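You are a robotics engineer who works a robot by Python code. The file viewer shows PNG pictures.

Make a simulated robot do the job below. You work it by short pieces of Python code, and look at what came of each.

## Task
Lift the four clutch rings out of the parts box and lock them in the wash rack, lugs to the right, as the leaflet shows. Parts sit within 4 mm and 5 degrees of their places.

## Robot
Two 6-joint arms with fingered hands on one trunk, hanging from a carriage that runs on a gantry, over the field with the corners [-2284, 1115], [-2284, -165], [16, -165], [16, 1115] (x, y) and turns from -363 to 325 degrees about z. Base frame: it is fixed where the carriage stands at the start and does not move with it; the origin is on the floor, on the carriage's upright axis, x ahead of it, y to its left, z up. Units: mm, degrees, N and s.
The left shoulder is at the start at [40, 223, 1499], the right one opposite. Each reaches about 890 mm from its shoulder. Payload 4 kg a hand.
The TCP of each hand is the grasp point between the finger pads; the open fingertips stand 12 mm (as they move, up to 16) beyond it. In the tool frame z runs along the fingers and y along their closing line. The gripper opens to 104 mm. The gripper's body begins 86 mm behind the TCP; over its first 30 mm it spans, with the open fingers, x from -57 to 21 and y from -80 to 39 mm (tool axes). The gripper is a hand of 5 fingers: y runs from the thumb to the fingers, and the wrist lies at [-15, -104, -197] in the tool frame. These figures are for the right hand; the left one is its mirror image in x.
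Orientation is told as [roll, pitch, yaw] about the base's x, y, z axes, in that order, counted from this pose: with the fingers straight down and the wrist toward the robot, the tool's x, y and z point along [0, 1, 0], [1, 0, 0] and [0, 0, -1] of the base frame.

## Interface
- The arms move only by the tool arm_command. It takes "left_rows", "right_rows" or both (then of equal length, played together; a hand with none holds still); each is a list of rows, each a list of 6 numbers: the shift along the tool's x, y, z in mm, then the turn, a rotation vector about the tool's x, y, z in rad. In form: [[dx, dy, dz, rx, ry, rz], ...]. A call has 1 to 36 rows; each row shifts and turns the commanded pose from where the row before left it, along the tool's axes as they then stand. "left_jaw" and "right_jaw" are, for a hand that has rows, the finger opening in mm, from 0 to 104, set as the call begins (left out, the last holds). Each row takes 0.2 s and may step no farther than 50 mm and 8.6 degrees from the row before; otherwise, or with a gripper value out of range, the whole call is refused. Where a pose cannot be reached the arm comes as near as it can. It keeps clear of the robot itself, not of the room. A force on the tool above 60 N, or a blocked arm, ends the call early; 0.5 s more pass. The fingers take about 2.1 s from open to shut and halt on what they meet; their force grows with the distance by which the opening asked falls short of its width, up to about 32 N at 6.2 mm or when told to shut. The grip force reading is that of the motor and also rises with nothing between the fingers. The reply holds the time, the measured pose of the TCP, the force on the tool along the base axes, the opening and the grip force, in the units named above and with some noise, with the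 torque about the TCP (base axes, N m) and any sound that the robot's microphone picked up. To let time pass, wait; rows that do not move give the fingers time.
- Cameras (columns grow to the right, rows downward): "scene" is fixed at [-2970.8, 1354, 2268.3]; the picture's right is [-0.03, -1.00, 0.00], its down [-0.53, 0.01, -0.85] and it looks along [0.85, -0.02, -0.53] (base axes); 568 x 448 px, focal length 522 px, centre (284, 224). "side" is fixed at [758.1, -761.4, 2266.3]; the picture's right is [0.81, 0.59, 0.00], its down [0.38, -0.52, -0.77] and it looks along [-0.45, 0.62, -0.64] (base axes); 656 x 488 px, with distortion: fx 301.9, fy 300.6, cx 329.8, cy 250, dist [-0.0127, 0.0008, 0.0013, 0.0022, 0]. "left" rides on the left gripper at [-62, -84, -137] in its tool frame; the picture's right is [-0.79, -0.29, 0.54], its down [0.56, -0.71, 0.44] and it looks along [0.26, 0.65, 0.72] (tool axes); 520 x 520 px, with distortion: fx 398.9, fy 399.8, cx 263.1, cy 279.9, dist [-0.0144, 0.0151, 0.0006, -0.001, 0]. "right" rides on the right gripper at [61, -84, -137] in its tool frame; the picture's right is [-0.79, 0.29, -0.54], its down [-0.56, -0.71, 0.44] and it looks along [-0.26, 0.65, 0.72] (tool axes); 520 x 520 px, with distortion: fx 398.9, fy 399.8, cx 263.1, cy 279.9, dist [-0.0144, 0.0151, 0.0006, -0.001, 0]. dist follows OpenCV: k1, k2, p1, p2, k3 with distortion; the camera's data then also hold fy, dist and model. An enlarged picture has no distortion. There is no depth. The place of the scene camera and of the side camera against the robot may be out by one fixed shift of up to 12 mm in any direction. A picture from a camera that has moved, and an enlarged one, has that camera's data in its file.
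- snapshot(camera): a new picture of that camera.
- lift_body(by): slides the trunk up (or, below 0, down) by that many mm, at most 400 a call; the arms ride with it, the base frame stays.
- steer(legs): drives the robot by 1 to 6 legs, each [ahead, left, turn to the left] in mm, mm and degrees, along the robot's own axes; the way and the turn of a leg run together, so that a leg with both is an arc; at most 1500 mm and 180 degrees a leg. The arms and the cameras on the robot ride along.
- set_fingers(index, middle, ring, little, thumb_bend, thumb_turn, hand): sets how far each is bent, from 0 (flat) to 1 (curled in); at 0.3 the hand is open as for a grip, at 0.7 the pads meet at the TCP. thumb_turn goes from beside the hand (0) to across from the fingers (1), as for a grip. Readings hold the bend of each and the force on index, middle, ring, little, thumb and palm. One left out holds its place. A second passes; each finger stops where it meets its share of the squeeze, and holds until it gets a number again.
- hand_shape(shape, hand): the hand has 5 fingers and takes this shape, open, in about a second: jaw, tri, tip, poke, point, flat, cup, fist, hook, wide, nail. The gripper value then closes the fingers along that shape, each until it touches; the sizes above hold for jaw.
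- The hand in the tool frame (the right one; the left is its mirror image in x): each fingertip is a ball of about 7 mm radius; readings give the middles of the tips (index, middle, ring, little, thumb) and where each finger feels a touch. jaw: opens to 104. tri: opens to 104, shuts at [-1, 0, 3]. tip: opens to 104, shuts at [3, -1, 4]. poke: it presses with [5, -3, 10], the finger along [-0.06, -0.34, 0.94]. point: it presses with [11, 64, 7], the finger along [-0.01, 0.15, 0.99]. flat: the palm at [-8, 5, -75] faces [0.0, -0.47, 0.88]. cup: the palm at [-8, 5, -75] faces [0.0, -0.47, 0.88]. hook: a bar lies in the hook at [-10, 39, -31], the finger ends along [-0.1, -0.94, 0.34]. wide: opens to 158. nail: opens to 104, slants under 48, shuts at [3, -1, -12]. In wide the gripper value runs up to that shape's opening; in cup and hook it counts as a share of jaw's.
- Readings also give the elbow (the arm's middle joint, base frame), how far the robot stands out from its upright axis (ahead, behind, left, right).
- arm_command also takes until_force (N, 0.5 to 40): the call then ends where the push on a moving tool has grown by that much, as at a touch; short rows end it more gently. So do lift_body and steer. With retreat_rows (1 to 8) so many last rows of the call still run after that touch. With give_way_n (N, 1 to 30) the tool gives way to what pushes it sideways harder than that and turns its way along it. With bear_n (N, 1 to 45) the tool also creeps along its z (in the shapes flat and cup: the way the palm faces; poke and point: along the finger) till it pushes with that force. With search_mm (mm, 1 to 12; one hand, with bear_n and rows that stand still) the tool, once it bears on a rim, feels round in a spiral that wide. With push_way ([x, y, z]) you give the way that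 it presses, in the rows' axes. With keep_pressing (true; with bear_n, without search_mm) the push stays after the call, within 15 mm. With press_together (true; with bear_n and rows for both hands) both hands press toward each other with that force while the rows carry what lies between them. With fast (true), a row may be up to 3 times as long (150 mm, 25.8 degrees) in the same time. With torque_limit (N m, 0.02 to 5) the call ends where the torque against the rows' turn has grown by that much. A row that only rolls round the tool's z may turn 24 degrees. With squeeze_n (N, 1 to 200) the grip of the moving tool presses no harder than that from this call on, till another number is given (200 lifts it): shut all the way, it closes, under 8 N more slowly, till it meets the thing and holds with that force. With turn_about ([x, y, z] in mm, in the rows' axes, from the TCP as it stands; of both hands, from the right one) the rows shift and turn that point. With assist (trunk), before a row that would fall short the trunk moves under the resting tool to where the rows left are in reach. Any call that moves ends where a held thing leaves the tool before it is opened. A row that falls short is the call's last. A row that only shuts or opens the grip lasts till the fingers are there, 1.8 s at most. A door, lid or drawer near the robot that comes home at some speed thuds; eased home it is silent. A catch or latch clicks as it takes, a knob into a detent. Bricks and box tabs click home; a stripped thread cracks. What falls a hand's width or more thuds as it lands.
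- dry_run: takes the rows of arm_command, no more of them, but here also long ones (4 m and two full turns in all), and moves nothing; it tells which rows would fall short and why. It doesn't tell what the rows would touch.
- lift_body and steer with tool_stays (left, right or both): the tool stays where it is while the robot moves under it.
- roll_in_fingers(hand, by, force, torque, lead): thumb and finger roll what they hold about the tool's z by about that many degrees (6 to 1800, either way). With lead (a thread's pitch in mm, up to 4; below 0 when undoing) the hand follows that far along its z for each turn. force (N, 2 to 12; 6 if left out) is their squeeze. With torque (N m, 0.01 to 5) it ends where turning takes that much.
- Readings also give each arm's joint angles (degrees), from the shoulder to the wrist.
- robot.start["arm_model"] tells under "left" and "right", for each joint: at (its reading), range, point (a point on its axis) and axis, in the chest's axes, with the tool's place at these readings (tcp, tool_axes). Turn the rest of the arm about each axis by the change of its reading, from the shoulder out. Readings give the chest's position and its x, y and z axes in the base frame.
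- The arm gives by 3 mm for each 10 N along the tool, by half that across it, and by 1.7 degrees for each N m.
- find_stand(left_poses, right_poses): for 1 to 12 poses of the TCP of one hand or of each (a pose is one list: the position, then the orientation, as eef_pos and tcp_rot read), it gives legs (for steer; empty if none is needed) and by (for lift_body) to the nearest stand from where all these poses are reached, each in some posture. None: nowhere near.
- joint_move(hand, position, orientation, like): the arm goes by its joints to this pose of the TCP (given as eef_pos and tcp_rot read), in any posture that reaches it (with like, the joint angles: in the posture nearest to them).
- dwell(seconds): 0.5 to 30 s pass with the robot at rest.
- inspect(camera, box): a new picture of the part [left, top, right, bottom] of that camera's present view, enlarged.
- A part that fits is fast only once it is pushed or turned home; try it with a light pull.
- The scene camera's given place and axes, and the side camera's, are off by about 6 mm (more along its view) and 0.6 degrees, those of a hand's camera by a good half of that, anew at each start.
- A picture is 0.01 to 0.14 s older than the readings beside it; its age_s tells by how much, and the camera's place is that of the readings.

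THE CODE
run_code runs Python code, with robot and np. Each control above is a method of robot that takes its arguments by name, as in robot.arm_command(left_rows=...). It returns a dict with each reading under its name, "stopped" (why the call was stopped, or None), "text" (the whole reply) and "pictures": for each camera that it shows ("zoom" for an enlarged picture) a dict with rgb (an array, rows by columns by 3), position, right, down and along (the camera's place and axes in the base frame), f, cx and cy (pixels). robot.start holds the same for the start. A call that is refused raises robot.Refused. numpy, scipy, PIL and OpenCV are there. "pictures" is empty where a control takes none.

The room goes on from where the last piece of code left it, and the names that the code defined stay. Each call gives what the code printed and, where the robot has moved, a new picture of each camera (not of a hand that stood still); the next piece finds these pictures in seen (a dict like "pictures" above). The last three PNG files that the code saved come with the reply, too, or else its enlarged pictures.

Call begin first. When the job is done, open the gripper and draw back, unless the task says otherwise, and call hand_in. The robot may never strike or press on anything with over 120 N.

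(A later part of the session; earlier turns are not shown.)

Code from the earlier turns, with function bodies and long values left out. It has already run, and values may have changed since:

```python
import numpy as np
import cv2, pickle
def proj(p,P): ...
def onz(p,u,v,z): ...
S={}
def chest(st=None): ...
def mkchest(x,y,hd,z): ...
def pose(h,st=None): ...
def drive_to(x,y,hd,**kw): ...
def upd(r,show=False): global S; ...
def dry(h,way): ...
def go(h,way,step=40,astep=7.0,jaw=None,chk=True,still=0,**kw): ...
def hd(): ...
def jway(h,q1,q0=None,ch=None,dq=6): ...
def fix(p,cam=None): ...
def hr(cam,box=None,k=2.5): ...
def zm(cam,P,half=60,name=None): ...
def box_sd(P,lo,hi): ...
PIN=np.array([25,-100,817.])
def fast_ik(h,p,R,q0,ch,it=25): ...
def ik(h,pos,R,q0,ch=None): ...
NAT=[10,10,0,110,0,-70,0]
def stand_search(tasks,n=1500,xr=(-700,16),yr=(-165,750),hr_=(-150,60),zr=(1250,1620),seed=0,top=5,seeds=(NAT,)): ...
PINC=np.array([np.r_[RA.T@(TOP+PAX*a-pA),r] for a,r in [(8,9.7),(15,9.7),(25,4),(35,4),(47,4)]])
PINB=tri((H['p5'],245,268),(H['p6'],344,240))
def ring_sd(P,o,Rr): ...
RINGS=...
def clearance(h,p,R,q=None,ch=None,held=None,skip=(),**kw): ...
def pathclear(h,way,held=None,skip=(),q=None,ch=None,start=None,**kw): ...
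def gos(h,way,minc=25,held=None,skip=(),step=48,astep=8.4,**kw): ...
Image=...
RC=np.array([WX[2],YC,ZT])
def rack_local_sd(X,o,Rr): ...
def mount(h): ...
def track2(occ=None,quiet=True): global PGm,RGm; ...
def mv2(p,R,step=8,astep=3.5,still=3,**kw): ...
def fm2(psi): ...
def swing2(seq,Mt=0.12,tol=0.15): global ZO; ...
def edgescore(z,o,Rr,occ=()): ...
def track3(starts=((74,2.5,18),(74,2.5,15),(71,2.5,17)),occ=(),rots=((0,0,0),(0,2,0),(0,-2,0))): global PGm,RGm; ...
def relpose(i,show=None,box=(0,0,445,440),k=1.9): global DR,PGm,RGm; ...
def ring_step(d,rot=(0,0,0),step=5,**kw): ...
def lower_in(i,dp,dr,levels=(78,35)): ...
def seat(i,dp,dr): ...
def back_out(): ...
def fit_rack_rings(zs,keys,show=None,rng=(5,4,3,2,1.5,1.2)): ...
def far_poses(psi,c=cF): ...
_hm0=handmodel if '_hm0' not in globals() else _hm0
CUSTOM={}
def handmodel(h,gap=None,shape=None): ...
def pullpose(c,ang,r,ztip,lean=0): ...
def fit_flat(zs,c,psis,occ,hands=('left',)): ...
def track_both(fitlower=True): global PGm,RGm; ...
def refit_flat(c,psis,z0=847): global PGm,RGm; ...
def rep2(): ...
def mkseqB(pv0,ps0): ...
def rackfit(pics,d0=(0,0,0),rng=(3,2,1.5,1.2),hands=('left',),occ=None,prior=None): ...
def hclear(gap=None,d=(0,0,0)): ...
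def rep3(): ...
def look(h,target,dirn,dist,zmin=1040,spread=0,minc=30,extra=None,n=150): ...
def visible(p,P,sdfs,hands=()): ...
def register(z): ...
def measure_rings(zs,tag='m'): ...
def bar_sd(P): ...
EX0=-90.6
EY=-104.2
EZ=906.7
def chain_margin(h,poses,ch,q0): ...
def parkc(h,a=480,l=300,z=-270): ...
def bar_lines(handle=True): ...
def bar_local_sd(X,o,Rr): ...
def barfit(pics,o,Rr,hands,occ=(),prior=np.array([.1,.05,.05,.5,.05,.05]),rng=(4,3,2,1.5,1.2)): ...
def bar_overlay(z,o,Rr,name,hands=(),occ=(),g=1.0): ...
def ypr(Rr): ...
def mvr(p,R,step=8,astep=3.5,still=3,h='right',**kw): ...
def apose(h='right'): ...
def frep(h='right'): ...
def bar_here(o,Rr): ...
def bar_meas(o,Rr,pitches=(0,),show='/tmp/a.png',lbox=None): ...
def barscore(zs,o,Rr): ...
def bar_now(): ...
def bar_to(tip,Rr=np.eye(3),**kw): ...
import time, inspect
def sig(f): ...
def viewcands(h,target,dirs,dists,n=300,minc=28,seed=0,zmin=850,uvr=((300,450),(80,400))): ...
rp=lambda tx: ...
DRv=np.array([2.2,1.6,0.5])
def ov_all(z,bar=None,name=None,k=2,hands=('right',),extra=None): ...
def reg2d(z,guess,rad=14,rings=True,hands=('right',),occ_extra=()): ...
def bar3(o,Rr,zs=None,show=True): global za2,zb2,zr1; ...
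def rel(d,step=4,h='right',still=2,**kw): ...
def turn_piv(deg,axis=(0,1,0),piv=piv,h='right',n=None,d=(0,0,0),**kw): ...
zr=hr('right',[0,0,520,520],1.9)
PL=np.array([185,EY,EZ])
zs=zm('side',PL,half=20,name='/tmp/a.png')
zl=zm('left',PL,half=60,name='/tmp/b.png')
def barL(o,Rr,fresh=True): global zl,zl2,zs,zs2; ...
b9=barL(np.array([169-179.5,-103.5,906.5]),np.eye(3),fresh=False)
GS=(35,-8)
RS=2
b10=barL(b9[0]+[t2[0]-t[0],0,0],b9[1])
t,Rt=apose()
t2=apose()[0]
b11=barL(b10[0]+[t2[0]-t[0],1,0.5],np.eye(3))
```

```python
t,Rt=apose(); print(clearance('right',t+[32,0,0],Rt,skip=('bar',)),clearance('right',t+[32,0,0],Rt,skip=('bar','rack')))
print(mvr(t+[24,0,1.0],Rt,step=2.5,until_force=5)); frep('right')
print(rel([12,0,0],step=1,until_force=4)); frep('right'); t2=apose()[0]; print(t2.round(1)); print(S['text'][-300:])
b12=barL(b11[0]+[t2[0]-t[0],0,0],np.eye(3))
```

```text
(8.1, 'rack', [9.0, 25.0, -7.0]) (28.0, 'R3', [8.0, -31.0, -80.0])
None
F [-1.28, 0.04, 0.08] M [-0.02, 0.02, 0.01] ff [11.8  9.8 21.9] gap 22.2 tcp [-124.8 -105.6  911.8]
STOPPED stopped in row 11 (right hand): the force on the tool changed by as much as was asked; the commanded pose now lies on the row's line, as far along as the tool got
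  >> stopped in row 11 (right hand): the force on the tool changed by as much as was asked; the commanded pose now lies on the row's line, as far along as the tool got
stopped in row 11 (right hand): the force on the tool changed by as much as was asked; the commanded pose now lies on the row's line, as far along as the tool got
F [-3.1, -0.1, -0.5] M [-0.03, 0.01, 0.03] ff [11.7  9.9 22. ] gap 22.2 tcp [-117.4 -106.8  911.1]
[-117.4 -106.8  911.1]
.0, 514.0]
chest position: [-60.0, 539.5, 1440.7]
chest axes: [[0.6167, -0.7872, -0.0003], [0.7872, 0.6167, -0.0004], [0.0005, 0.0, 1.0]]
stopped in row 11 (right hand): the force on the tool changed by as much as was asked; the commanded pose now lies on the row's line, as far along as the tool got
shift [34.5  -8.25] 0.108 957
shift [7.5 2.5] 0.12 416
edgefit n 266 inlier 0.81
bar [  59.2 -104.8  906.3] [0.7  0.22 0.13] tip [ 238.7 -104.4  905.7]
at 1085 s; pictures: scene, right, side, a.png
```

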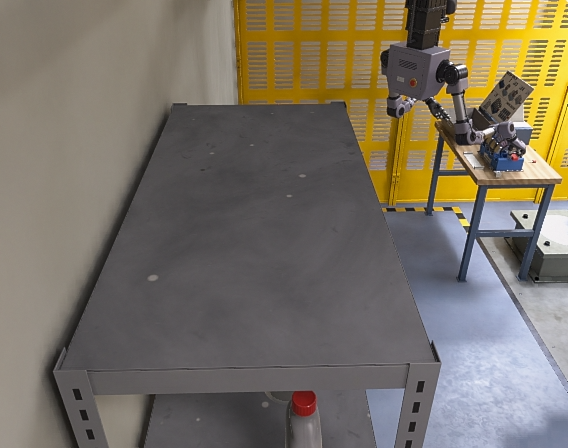

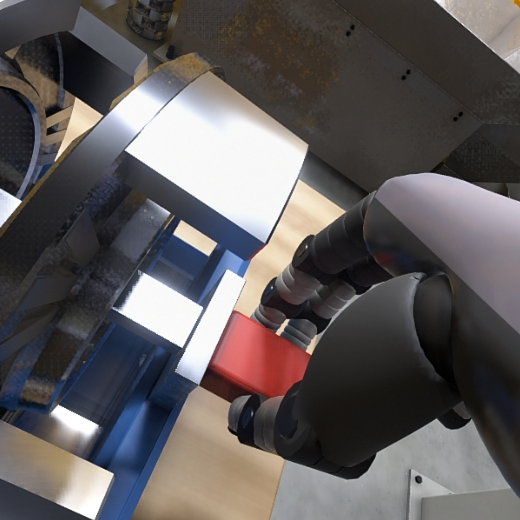

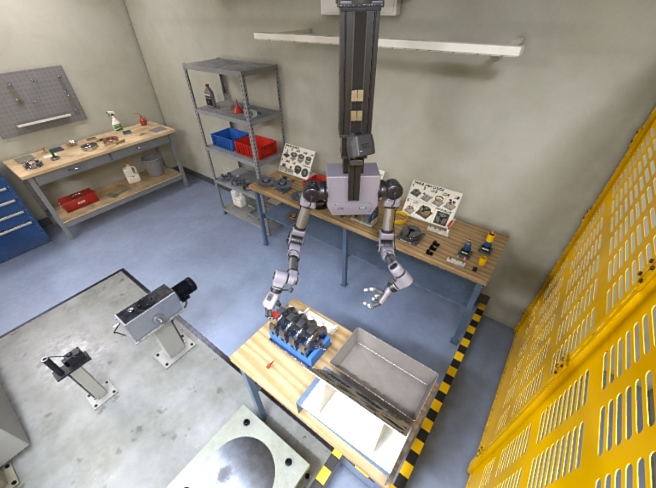

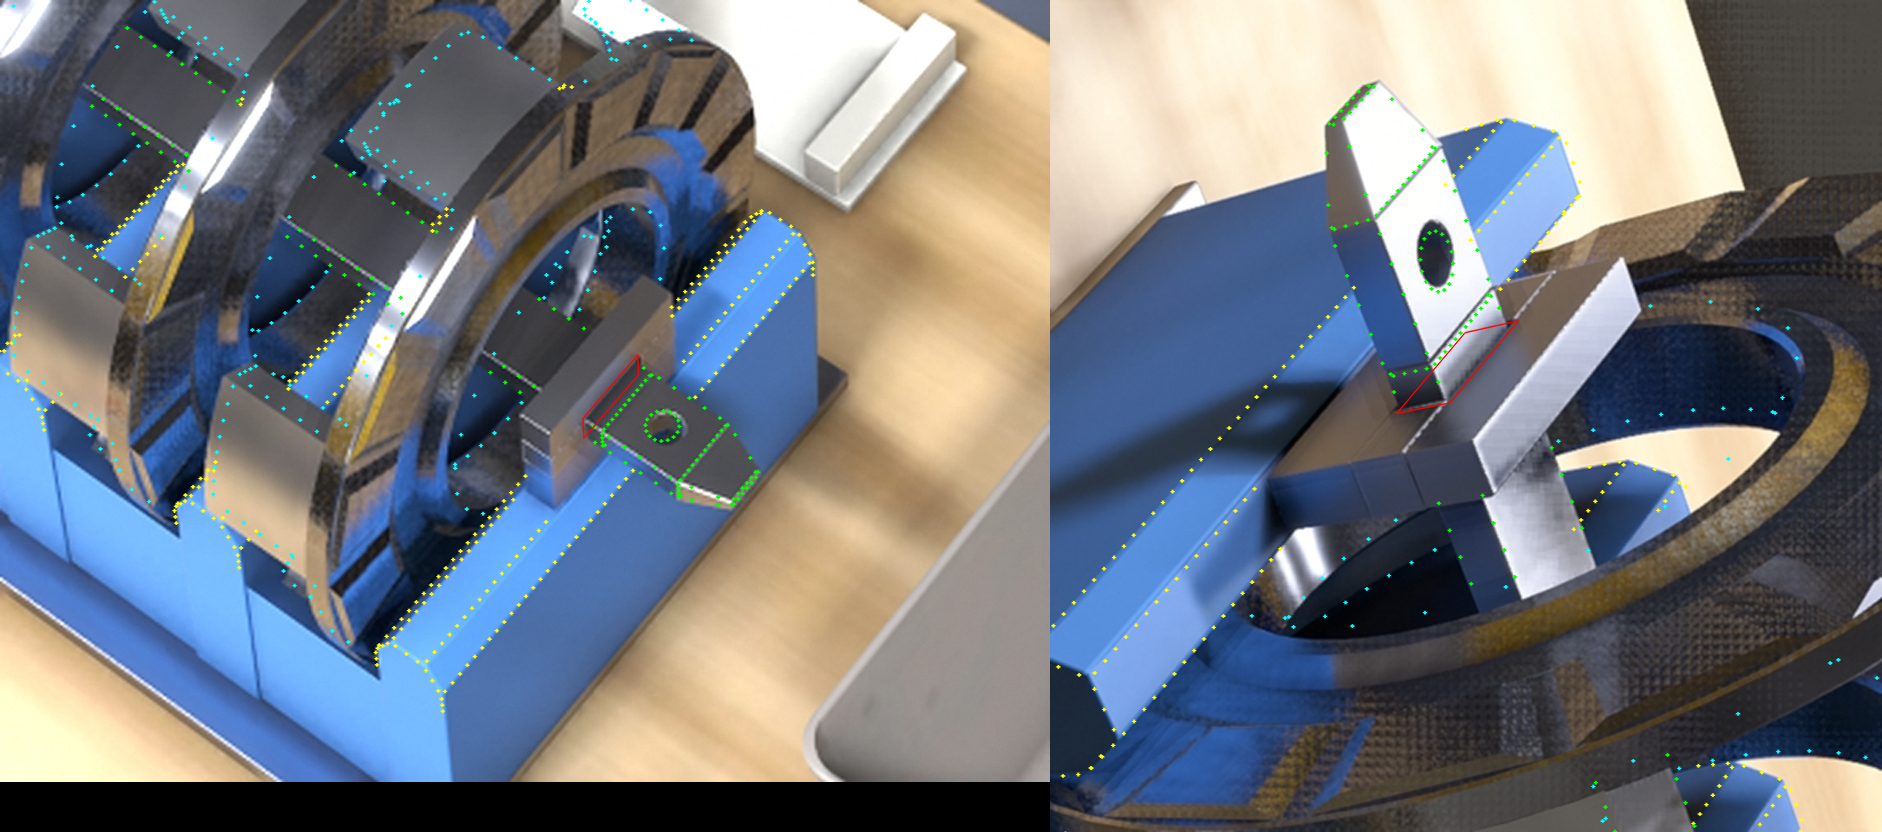

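```python
upd(robot.arm_command(right_rows=[[0.]*6]*4,right_jaw=0,squeeze_n=5)); 
upd(robot.arm_command(right_rows=[[0.]*6]*7,right_jaw=56)); frep('right')
t,Rt=apose(); go('right',[(t+[-15,0,15],Rt),(t+[-60,0,70],Rt),(t+[-80,30,140],Rt)],step=14,still=2)
b13=barL(*b12); HOLE=b13[0]+b13[1]@[152.7,0,3.8]; print(HOLE)
zb=zm('scene',np.array([-100,EY,EZ]),half=14,name='/tmp/b.png')
```

```text
F [-0.4, -0.19, 0.05] M [0.02, -0.01, 0.0] ff [0.1 0.1 0.1] gap 56.7 tcp [-117.  -106.2  910.9]
shift [34.25 -8.  ] 0.108 957
shift [7.25 2.5 ] 0.119 416
edgefit n 253 inlier 0.78
bar [  59.2 -105.   907. ] [0.85 0.43 0.27] tip [ 238.7 -104.1  905.6]
[ 211.9  -104.33  909.62]
at 1092 s; pictures: scene, right, side, a.png, b.png
```

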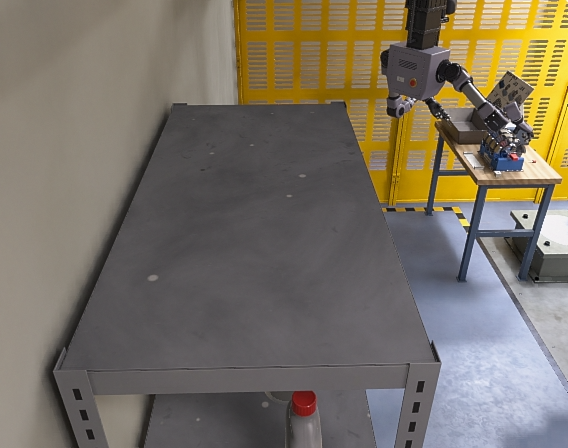

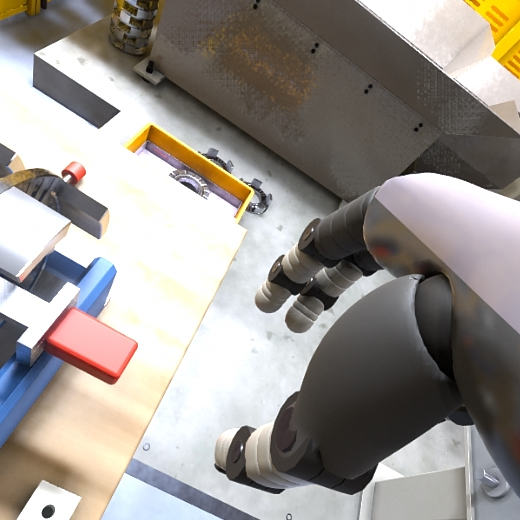

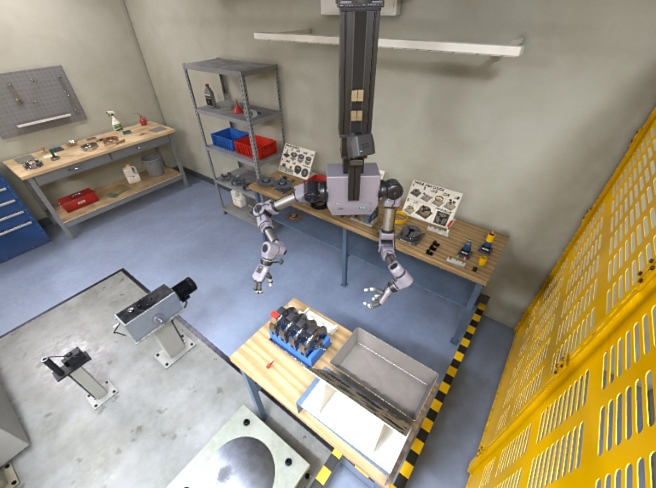

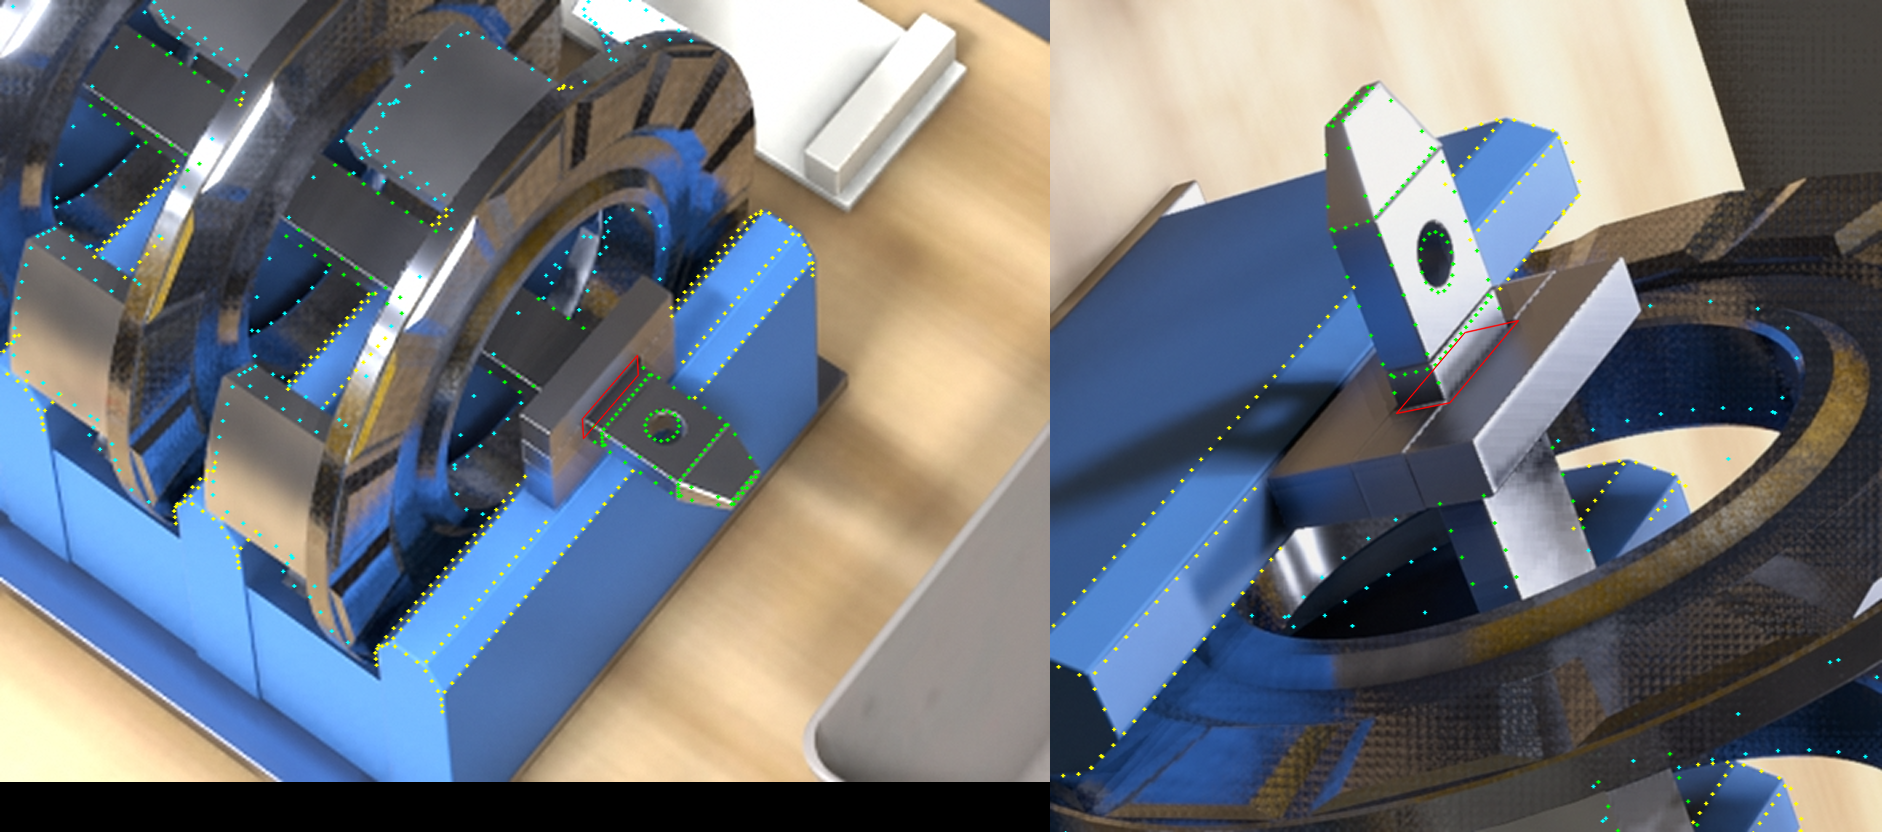

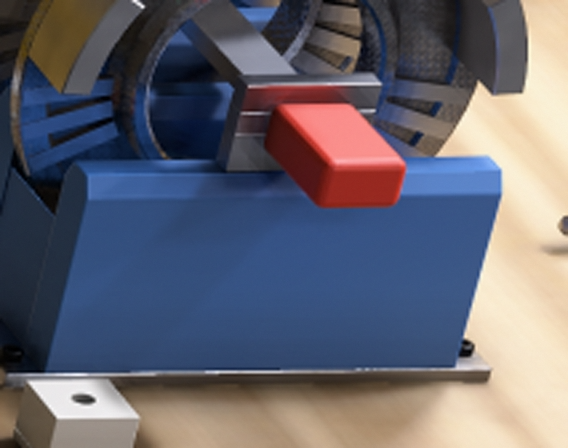

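```python
shift=rel
def rel(a,l,z):
    c,C=chest(); return c+C@np.array([a,l,z],float)
BARO=np.array([59.2,-104.5,906.0])
def bar_sd(P):
    d=np.minimum(np.minimum(box_sd(P,[-62,38,790],[165,98,803.5]),box_sd(P,[-61,38,790],[-46,98,818.5])),box_sd(P,[150,38,790],[165,98,818.5]))
    return np.minimum(np.minimum(d,box_sd(P,[-170,-30,790],[-138,2,822])),bar_local_sd(P,BARO,np.eye(3)))
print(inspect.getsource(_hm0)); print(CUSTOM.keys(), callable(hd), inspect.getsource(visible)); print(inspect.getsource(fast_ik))
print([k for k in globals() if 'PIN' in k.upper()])
```

```text
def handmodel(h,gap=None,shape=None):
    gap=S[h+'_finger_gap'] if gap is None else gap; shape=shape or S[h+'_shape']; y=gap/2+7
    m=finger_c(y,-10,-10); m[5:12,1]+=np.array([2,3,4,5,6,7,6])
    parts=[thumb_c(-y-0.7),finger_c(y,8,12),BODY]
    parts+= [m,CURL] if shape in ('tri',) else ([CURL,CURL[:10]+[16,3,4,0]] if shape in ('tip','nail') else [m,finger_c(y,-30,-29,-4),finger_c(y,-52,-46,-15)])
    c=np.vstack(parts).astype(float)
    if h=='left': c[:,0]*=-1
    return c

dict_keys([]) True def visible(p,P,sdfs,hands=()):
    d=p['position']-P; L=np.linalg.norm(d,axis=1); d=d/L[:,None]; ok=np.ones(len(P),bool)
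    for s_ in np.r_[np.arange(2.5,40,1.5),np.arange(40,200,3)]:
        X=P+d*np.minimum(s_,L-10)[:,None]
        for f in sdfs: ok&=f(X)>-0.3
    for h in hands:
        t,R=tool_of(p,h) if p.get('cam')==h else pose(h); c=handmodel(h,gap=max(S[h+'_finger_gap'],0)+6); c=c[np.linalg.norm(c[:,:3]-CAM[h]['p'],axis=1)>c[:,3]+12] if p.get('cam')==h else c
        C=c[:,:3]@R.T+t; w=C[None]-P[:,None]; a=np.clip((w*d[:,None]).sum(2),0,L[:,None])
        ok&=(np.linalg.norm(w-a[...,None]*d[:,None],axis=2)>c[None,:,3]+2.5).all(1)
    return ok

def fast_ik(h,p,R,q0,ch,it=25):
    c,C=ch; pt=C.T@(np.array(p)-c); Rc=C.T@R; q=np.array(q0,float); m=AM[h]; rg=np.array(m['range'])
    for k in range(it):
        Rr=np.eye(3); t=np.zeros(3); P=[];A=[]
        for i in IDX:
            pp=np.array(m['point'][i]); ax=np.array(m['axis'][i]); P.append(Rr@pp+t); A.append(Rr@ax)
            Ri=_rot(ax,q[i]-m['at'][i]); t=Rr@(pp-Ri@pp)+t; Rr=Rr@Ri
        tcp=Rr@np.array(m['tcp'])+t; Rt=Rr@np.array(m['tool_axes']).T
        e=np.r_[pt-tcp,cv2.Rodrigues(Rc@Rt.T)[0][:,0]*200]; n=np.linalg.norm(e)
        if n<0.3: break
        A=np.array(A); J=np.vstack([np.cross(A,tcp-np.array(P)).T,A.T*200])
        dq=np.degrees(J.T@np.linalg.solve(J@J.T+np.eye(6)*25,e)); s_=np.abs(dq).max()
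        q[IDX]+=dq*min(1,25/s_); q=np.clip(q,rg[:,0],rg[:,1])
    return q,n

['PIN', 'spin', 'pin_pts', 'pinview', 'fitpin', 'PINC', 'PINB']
at 1092 s; pictures: none, as the robot has not moved
```

```python
HOLE=np.array([212.2,-104.3,909.7]); PINH=np.array([20,-313,810.]); print(PIN,PINC,PINB)
def grasp_R(h,u,ycl,a):
    """tool rotation: pin axis u (head->shank), closing axis ycl, lean a; shank toward little-finger side"""
    s=-1 if h=='right' else 1; ut=np.array([s*np.cos(np.radians(a)),0,np.sin(np.radians(a))]); yt=np.array([0,1.,0])
    A=np.array([ut,yt,np.cross(ut,yt)]).T; u=np.array(u,float); ycl=np.array(ycl,float); B=np.array([u,ycl,np.cross(u,ycl)]).T; return B@A.T
def GP(h): return np.array([3 if h=='right' else -3,-1,4.])
def pickpose(h,c,u,a):
    for sg in (1,-1):
        R=grasp_R(h,u,sg*np.cross(u,[0,0,1]),a)
        if R[2,2]<0: return np.array(c)-R@GP(h),R
def inspose(h,a,psi,dz=0):
    R=grasp_R(h,[0,0,-1],[np.cos(np.radians(psi)),np.sin(np.radians(psi)),0],a); return HOLE+[0,0,10.8+dz]-R@GP(h),R
for h in ('left','right'):
    for a in (25,35,45,55):
        p,R=pickpose(h,PINH,np.array([0,1.,0]),a); c=handmodel(h,gap=34,shape='tip'); P=c[:,:3]@R.T+p; far=np.linalg.norm(c[:,:3]-GP(h),axis=1)>45
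        print(h,a,'pick: body over bench',round((P[far,2]-c[far,3]).min()-800,1),clearance(h,p,R,gap=34,shape='tip',skip=('bench',)))
        print('   ins',[(psi,clearance(h,*inspose(h,a,psi,4),gap=30,shape='tip',skip=('bar',))[:2]) for psi in ((-150,-120,-105,-90,-75,-60,-30) if h=='left' else (30,60,75,90,105,120,150,180))])
```

```text
[  25. -100.  817.] [[  9.09 -14.38   9.95   9.7 ]
 [  9.07  -7.54  11.43   9.7 ]
 [  9.06   2.23  13.53   4.  ]
 [  9.04  12.01  15.64   4.  ]
 [  9.01  23.74  18.17   4.  ]] (array([  23.3, -298.9,  794.2]), [3.2, 3.2])
left 25 pick: body over bench 25.9 (93.8, 'R2', [45.0, 18.0, -48.0])
   ins [(-150, (-44.9, 'leaflet')), (-120, (-4.1, 'box')), (-105, (-6.0, 'box')), (-90, (-6.0, 'box')), (-75, (-9.3, 'box')), (-60, (-6.7, 'box')), (-30, (-5.6, 'rack'))]
left 35 pick: body over bench 22.3 (105.2, 'rack', [-1.0, -25.0, 3.0])
   ins [(-150, (-17.7, 'leaflet')), (-120, (1.8, 'rack')), (-105, (5.2, 'box')), (-90, (2.1, 'box')), (-75, (2.1, 'box')), (-60, (2.1, 'box')), (-30, (-5.3, 'rack'))]
left 45 pick: body over bench 18.2 (105.6, 'rack', [-0.0, -25.0, 3.0])
   ins [(-150, (-1.0, 'rack')), (-120, (1.0, 'rack')), (-105, (5.1, 'rack')), (-90, (10.3, 'rack')), (-75, (8.9, 'rack')), (-60, (3.5, 'rack')), (-30, (-5.0, 'rack'))]
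left 55 pick: body over bench 13.5 (106.1, 'rack', [-0.0, -25.0, 3.0])
   ins [(-150, (-1.6, 'rack')), (-120, (0.2, 'rack')), (-105, (4.3, 'rack')), (-90, (9.6, 'rack')), (-75, (9.1, 'rack')), (-60, (3.7, 'rack')), (-30, (-4.7, 'rack'))]
right 25 pick: body over bench 25.9 (96.5, 'R2', [-44.0, 4.0, -48.0])
   ins [(30, (-5.6, 'rack')), (60, (-26.8, 'leaflet')), (75, (-56.7, 'leaflet')), (90, (-36.5, 'leaflet')), (105, (-6.0, 'box')), (120, (-5.0, 'box')), (150, (0.0, 'rack')), (180, (-11.8, 'R0'))]
right 35 pick: body over bench 22.3 (105.2, 'rack', [1.0, -25.0, 3.0])
   ins [(30, (-5.3, 'rack')), (60, (-49.1, 'leaflet')), (75, (-55.7, 'leaflet')), (90, (-20.2, 'leaflet')), (105, (5.2, 'box')), (120, (1.8, 'rack')), (150, (-0.4, 'rack')), (180, (-11.8, 'R0'))]
right 45 pick: body over bench 18.2 (105.6, 'rack', [0.0, -25.0, 3.0])
   ins [(30, (-5.0, 'rack')), (60, (-41.6, 'leaflet')), (75, (-36.3, 'leaflet')), (90, (-5.3, 'leaflet')), (105, (5.1, 'rack')), (120, (1.0, 'rack')), (150, (-1.0, 'rack')), (180, (-11.8, 'R0'))]
right 55 pick: body over bench 13.5 (106.1, 'rack', [0.0, -25.0, 3.0])
   ins [(30, (-4.7, 'rack')), (60, (-12.9, 'leaflet')), (75, (-17.7, 'leaflet')), (90, (7.7, 'leaflet')), (105, (4.3, 'rack')), (120, (0.2, 'rack')), (150, (-1.6, 'rack')), (180, (-11.8, 'R0'))]
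at 1092 s; pictures: none, as the robot has not moved
```

```python
t0=time.time()
SEEDS=(NAT,[0,30,0,80,90,-70,90],[0,30,0,80,-90,-70,-90],[0,30,0,90,0,70,0])
for a in (50,):
    p,R=pickpose('left',PINH,np.array([0,1.,0]),a)
    res=stand_search([('left',[(p+[0,0,60],R),(p,R)])],n=900,xr=(-800,16),yr=(-165,400),hr_=(-170,60),zr=(1150,1620),seeds=SEEDS,top=3)
    for m,s_,qs in res: print('pick',a,round(m),s_.round(),None if qs[0] is None else qs[0][-1].round())
    print(time.time()-t0)
    p,R=inspose('left',a,-90)
    res=stand_search([('left',[(p+[0,0,60],R),(p,R)])],n=400,xr=(-500,16),yr=(-165,700),hr_=(-130,30),zr=(1200,1620),top=3)
    for m,s_,qs in res: print('ins',a,round(m),s_.round(),qs[0][-1].round())
print(time.time()-t0)
```

```text
pick 50 27 [-764. -162.  -99. 1312.] [-16.  52.   0.  50.  14. -83.  65.]
pick 50 24 [-144.   20. -170. 1507.] [ -30.   31.    0.   44. -123.   87.  -71.]
pick 50 24 [-358. -116. -145. 1554.] [-26.  15.   0.  44.  22. -79. 109.]
35.15479612350464
ins 50 57 [-256.  375.  -91. 1357.] [  3.  53.   0.  77.  99. -56. -12.]
ins 50 51 [-230.  217.  -80. 1488.] [ -4.  39.   0.  75.  95. -57. -30.]
ins 50 51 [-104.  466. -100. 1408.] [  2.  39.   0.  83.  78. -47.   3.]
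39.517237424850464
at 1092 s; pictures: none, as the robot has not moved
```

```python
A_=50; pP,RP=pickpose('left',PINH,np.array([0,1.,0]),A_)
res=stand_search([('left',[(pP+[0,0,110],RP),(pP+[0,0,50],RP),(pP,RP)])],n=250,xr=(-650,-200),yr=(-165,50),hr_=(-160,-100),zr=(1380,1600),seeds=([-26,15,0,44,22,-79,109],),top=4)
for m,s_,qs in res: print('pick',round(m),s_.round(),qs[0][0].round(),qs[0][-1].round())
t,Rt=pose('left'); print(t,hd())
t,Rt=pose('right'); gos('right',[(t+[0,30,100],Rt)])
parkc('right'); 
t,Rt=pose('left'); gos('left',[(t+[0,0,80],Rt)]); parkc('left')
```

```text
pick 18 [-245.  -44. -160. 1564.] [-48.  25.   0.  88.  46. -97. 132.] [-21.  16.   0.  39.  35. -81. 114.]
pick 18 [-331. -164. -144. 1575.] [-48.  14.   0.  86.  22. -97. 122.] [-24.   9.   0.  39.  16. -76. 112.]
pick 17 [-302. -140. -150. 1576.] [-49.  14.   0.  87.  28. -96. 126.] [-24.   9.   0.  39.  22. -76. 114.]
pick 17 [-436.  -95. -133. 1530.] [-48.  34.   0.  86.  32. -98. 114.] [-22.  22.   0.  41.  16. -81. 100.]
[ 264.3  211.6 1029.2] -51.92451183900335
clear ((126.9, 'R3', [8.0, 35.0, 4.0], [-196.0, -71.0, 1069.0]), 1.5, 142.7)
Traceback (most recent call last):
  File "code260", line 5, in <module>
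    t,Rt=pose('right'); gos('right',[(t+[0,30,100],Rt)])
                        ~~~^^^^^^^^^^^^^^^^^^^^^^^^^^^^^
  File "code83", line 55, in gos
    return go(h,way,step=step,astep=astep,**kw)
  File "code26", line 11, in go
    if t: raise Exception(t)
          ^^^^^^^^^^^^^^^^^^
Exception: right hand would fall short: row 1, 2 (row 1: the arm can't take that pose from this posture; short by 42.0 mm and 0.0 degrees; the last pose is in reach with the trunk moved by 100.0 mm; with assist the robot looks for a place from which the rows are in reach)
at 1092 s; pictures: scene, side
```

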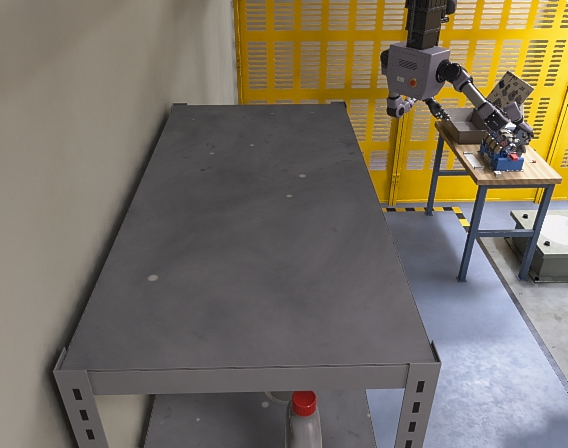

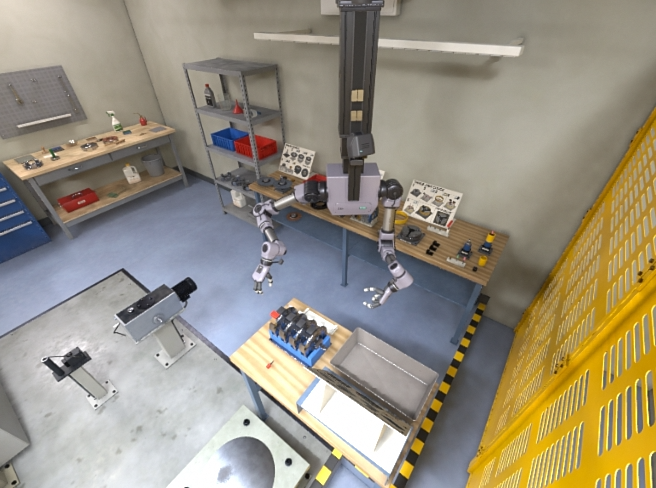

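```python
upd(robot.lift_body(by=100)); print(S['chest position'],S['right_joint angles'],S['left_joint angles'])
parkc('right'); parkc('left'); print(pose('left')[0],pose('right')[0],S['stands out'])
```

```text
[-59.3, 539.7, 1541.6] [-27.7, 62.4, 0.0, 121.4, 17.5, -63.1, 79.6] [8.5, -2.8, 0.0, 101.5, 48.3, -93.6, 58.3]
park ((172.5, 'R3', [8.0, 35.0, 4.0], [-150.0, -61.0, 1165.0]), 7.4, 0.2)
park ((201.5, 'box', [10.0, 43.0, -10.0], [273.0, 216.0, 1130.0]), 7.4, 0.3)
[ 473.8  346.8 1270.6] [   0.7  -23.2 1273.4] [533.0, 94.0, 361.0, 361.0]
at 1101 s; pictures: scene, right, left, side
```

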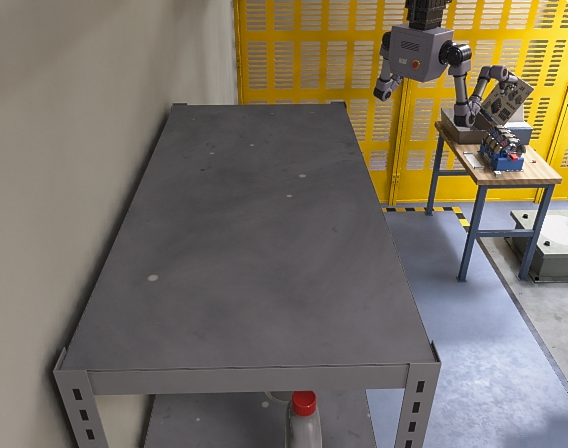

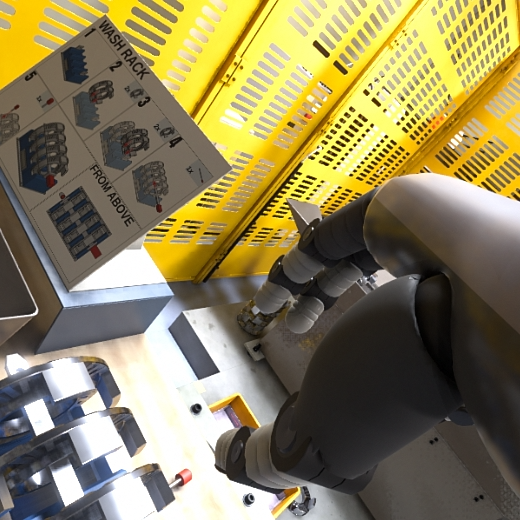

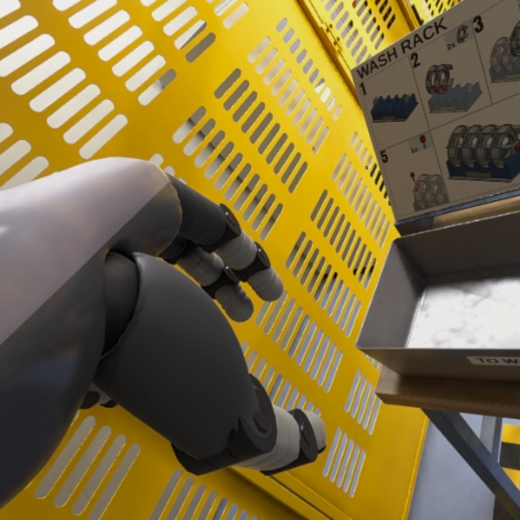

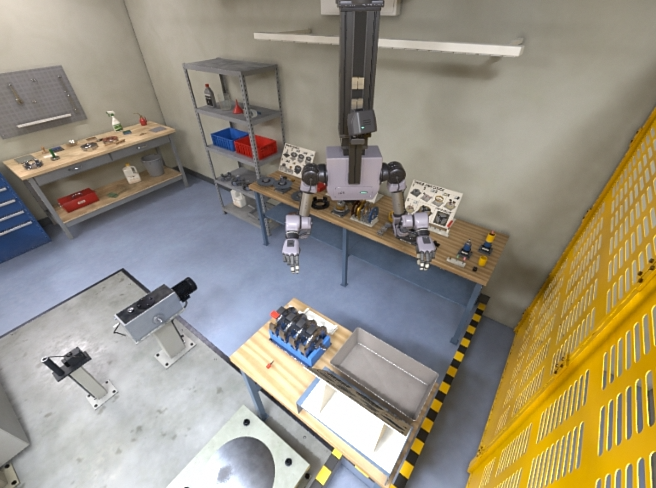

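```python
print('cabinet foot',onz(zr,292,120,0).round(),'cabinet edge',onz(zr,680,365,0).round())
s=fix(dict(robot.snapshot(camera='side')['pictures']['side']),'side')
ST=np.array([-400,-110,-137,1541.]); ch=mkchest(*ST)
print(chain_margin('left',[(pP+[0,0,110],RP),(pP+[0,0,50],RP),(pP,RP)],ch,[-26,15,0,44,22,-79,109]))
im=cv2.resize(s['rgb'],None,fx=2,fy=2)
for l in (300,-300):
    P=ch[0]+ch[1]@[480,l,-270]; print(P.round()); a,b=proj(s,np.array([P,[P[0],P[1],0]]))*2; cv2.line(im,tuple(a.astype(int)),tuple(b.astype(int)),(255,0,0),2)
Image.fromarray(im).save('/tmp/a.png')
```

```text
cabinet foot [  474. -1765.     0.] cabinet edge [ -678. -1811.     0.]
(np.float64(16.569864782914706), [array([-48.94,  28.4 ,   0.  ,  88.01,  30.38, -98.43, 117.41]), array([-37.2 ,  22.17,   0.  ,  68.15,  22.59, -91.79, 110.04]), array([-24.48,  18.39,   0.  ,  44.32,  17.33, -81.17, 104.51])])
[-546. -657. 1271.]
[-956. -218. 1271.]
at 1101 s; pictures: a.png
```

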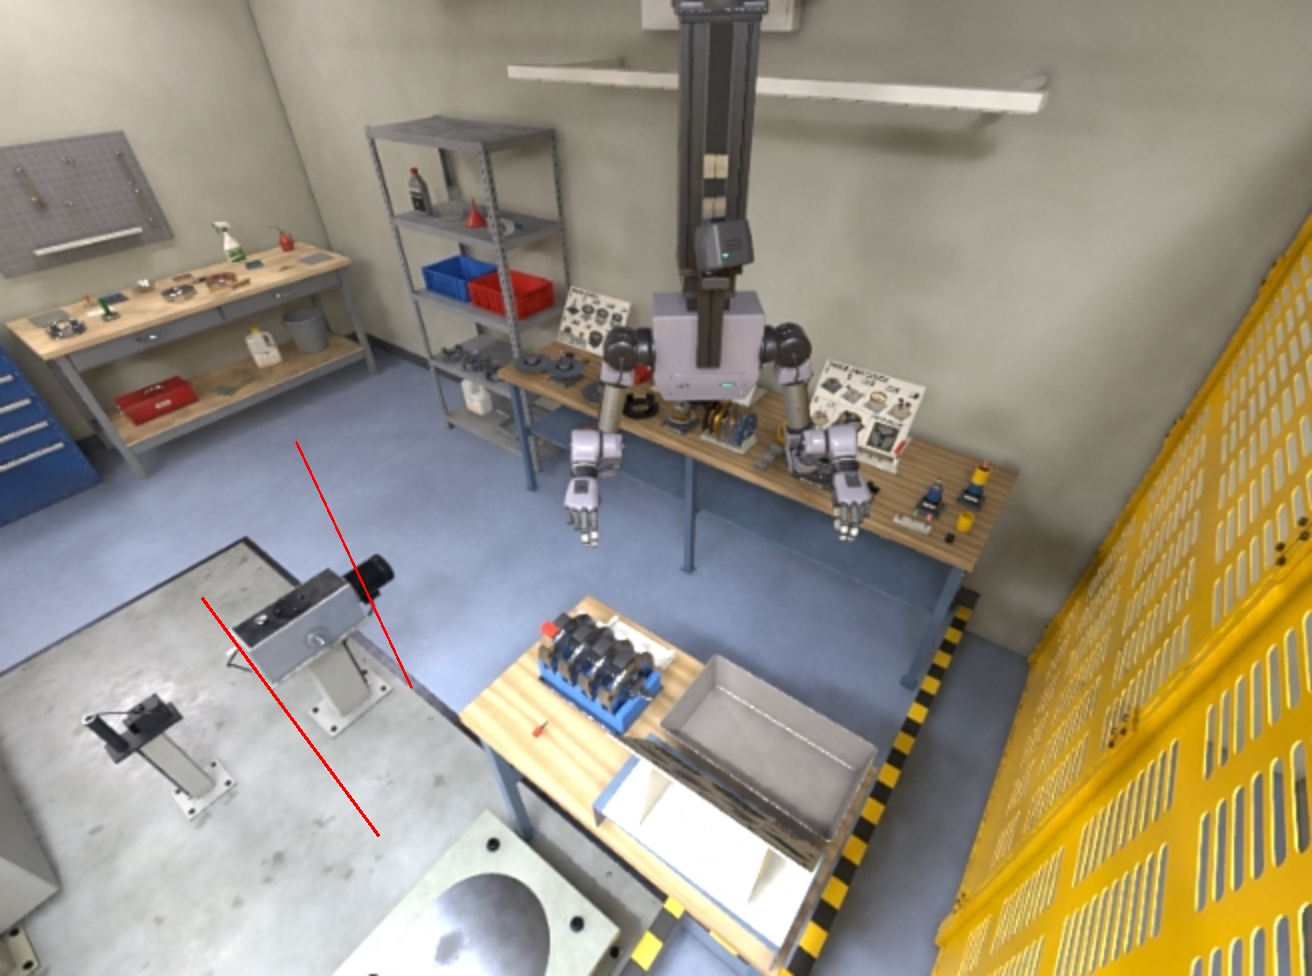

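```python
drive_to(-60,540,-137); drive_to(-400,-110,-137)
upd(robot.hand_shape(shape='tip',hand='left'))
upd(robot.arm_command(left_rows=[[0.]*6]*8,left_jaw=19.4)); print(S['left_finger_gap'],np.array(S['left_fingertips']))
upd(robot.arm_command(left_rows=[[0.]*6]*6,left_jaw=38)); print(S['left_finger_gap'],np.array(S['left_fingertips']))
```

```text
base [-63.1, 541.3, -136.7] [-59.1, 539.7, 1541.5]
base [-395.9, -106.8, -136.7] [-395.6, -106.6, 1540.7]
19.3 [[ -7.4  15.6   4. ]
 [  9.5  -4.1 -46.8]
 [ 26.1  -7.2 -54.3]
 [ 42.4  -9.1 -62.4]
 [ -0.7 -17.3   3.4]]
36.6 [[ -7.8  24.8   3.6]
 [  9.5  -4.1 -46.8]
 [ 26.1  -7.2 -54.3]
 [ 42.4  -9.1 -62.4]
 [ -0.4 -26.9   3.2]]
at 1115 s; pictures: scene, right, left, side
```

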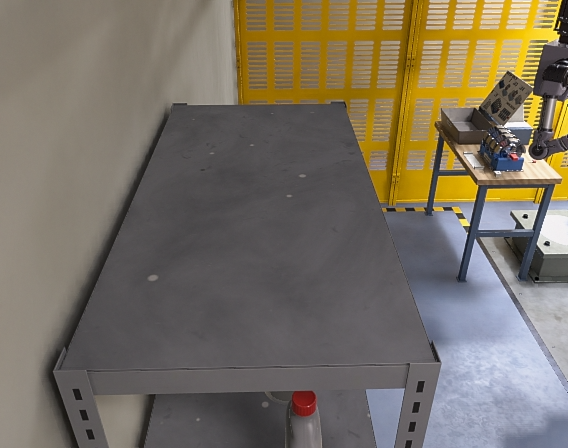

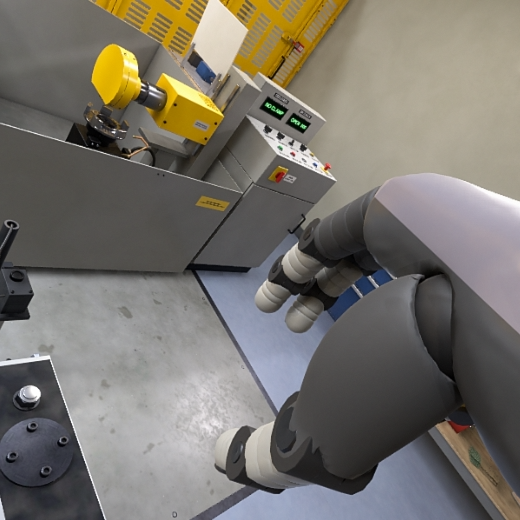

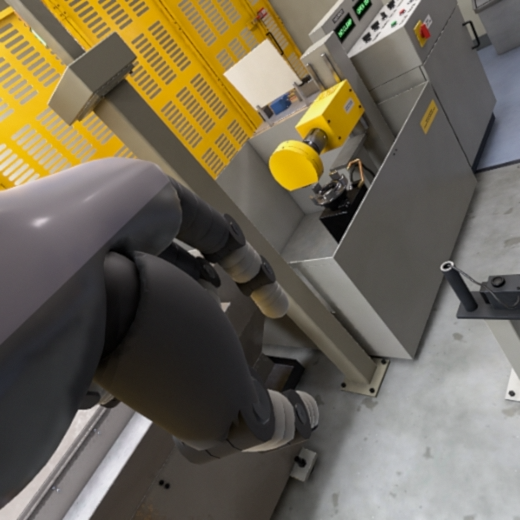

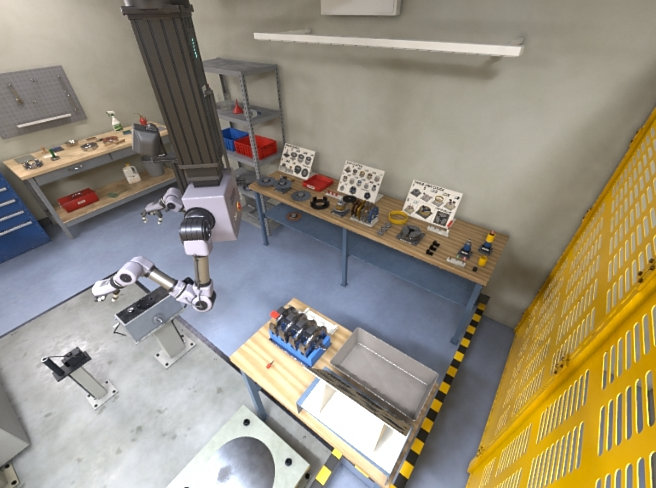

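```python
CL=np.array([-6.7,32.9,0.6]); CL/=np.linalg.norm(CL)
def grasp_R(h,u,ycl,a):
    zt=np.array([0,0,1.])-CL*CL[2]; zt/=np.linalg.norm(zt); xt=np.cross(CL,zt); ut=np.cos(np.radians(a))*xt+np.sin(np.radians(a))*zt
    A=np.array([ut,CL,np.cross(ut,CL)]).T; u=np.array(u,float); ycl=np.array(ycl,float); B=np.array([u,ycl,np.cross(u,ycl)]).T; return B@A.T
def GP(h): return np.array([-4.2,0,3.7])
for a in (45,50,55):
    p,R=pickpose('left',PINH,np.array([0,1.,0]),a); c=handmodel('left',gap=36,shape='tip'); P=c[:,:3]@R.T+p; far=np.linalg.norm(c[:,:3]-GP('left'),axis=1)>45
    hgt=P[:,2]-c[:,3]-800; print(a,'over bench',hgt[far].min().round(1),c[far][hgt[far].argmin()].round(),hgt.min().round(1),chain_margin('left',[(p+[0,0,110],R),(p+[0,0,50],R),(p,R)],chest(),[-26,15,0,44,22,-79,109]))
    print('   ins',[(psi,clearance('left',*inspose('left',a,psi,4),gap=30,shape='tip',skip=('bar',))[:2]) for psi in (-120,-105,-90,-75,-60)])
A_=50; pP,RP=pickpose('left',PINH,np.array([0,1.,0]),A_)
q,e=ik('left',pP+[0,0,110],RP,np.array([-48,28,0,88,30,-98,117.])); way=jway('left',q); way[-1]=(pP+[0,0,110],RP); print(q.round(),e,pathclear('left',way),dry('left',way))
W=np.array([w[0] for w in way]); print(W.min(0).round(),W.max(0).round())
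```

```text
45 over bench 16.1 [ -0. -39. -23.   9.] 1.4 (np.float64(12.265964358258614), [array([ -47.27,   27.52,    0.  ,   87.97,   30.52, -102.73,  129.88]), array([-35.74,  21.45,   0.  ,  67.89,  22.4 , -95.69, 122.49]), array([-23.04,  17.78,   0.  ,  43.68,  16.94, -84.68, 117.  ])])
   ins [(-120, (2.3, 'rack')), (-105, (7.7, 'rack')), (-90, (7.2, 'box')), (-75, (6.1, 'rack')), (-60, (0.9, 'rack'))]
50 over bench 14.2 [ -0. -39. -23.   9.] 1.3 (np.float64(9.037292570397938), [array([ -43.81,   27.13,    0.  ,   83.46,   31.08, -105.96,  125.12]), array([-31.65,  21.25,   0.  ,  61.67,  22.4 , -97.79, 117.49]), array([-15.6 ,  17.58,   0.  ,  30.52,  15.98, -83.12, 111.01])])
   ins [(-120, (2.4, 'rack')), (-105, (7.7, 'rack')), (-90, (11.9, 'rack')), (-75, (6.1, 'rack')), (-60, (0.8, 'rack'))]
55 over bench 3.6 [ -61.  -84. -137.   27.] 1.2 (-20, [array([ -40.15,   26.48,    0.  ,   78.3 ,   30.77, -108.91,  120.13]), array([-26.95,  20.82,   0.  ,  53.98,  21.52, -99.1 , 112.2 ]), array([-10.29,  17.33,   0.  ,  21.33,  14.72, -83.28, 105.71])])
   ins [(-120, (2.4, 'rack')), (-105, (7.8, 'rack')), (-90, (11.8, 'rack')), (-75, (6.0, 'rack')), (-60, (0.8, 'rack'))]
[ -44.   27.    0.   83.   31. -106.  125.] 0.02762941132855851 ((78.3, 'bench', [-8.0, 25.0, 4.0], [-134.0, -396.0, 903.0]), 8.8, 0.2) None
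[-532. -647.  903.] [  19. -313. 1234.]
at 1115 s; pictures: scene, side
```

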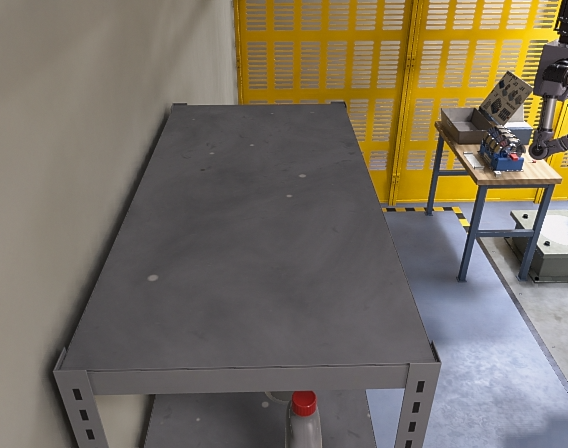

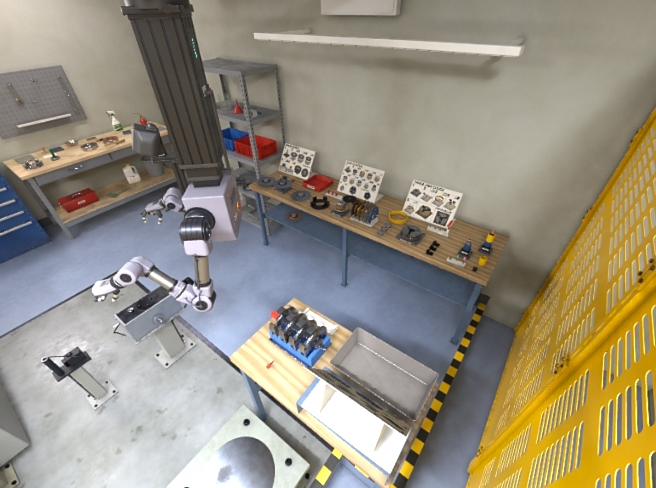

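```python
A_=47; pP,RP=pickpose('left',PINH,np.array([0,1.,0]),A_)
q,e=ik('left',pP+[0,0,110],RP,np.array([-48,28,0,88,30,-98,117.])); way=jway('left',q); way[-1]=(pP+[0,0,110],RP)
gos('left',way,step=35,astep=6,still=2); print(S['left_joint angles'])
z1=zm('left',PINH+[0,12,0],half=45,name='/tmp/a.png'); z2=zm('side',PINH+[0,12,0],half=12,name='/tmp/b.png')
```

```text
clear ((79.9, 'bench', [-8.0, 25.0, 4.0], [-135.0, -395.0, 904.0]), 8.8, 0.2)
[-46.1, 27.3, 0.0, 86.4, 30.7, -103.9, 128.3]
at 1124 s; pictures: scene, left, side, a.png, b.png
```

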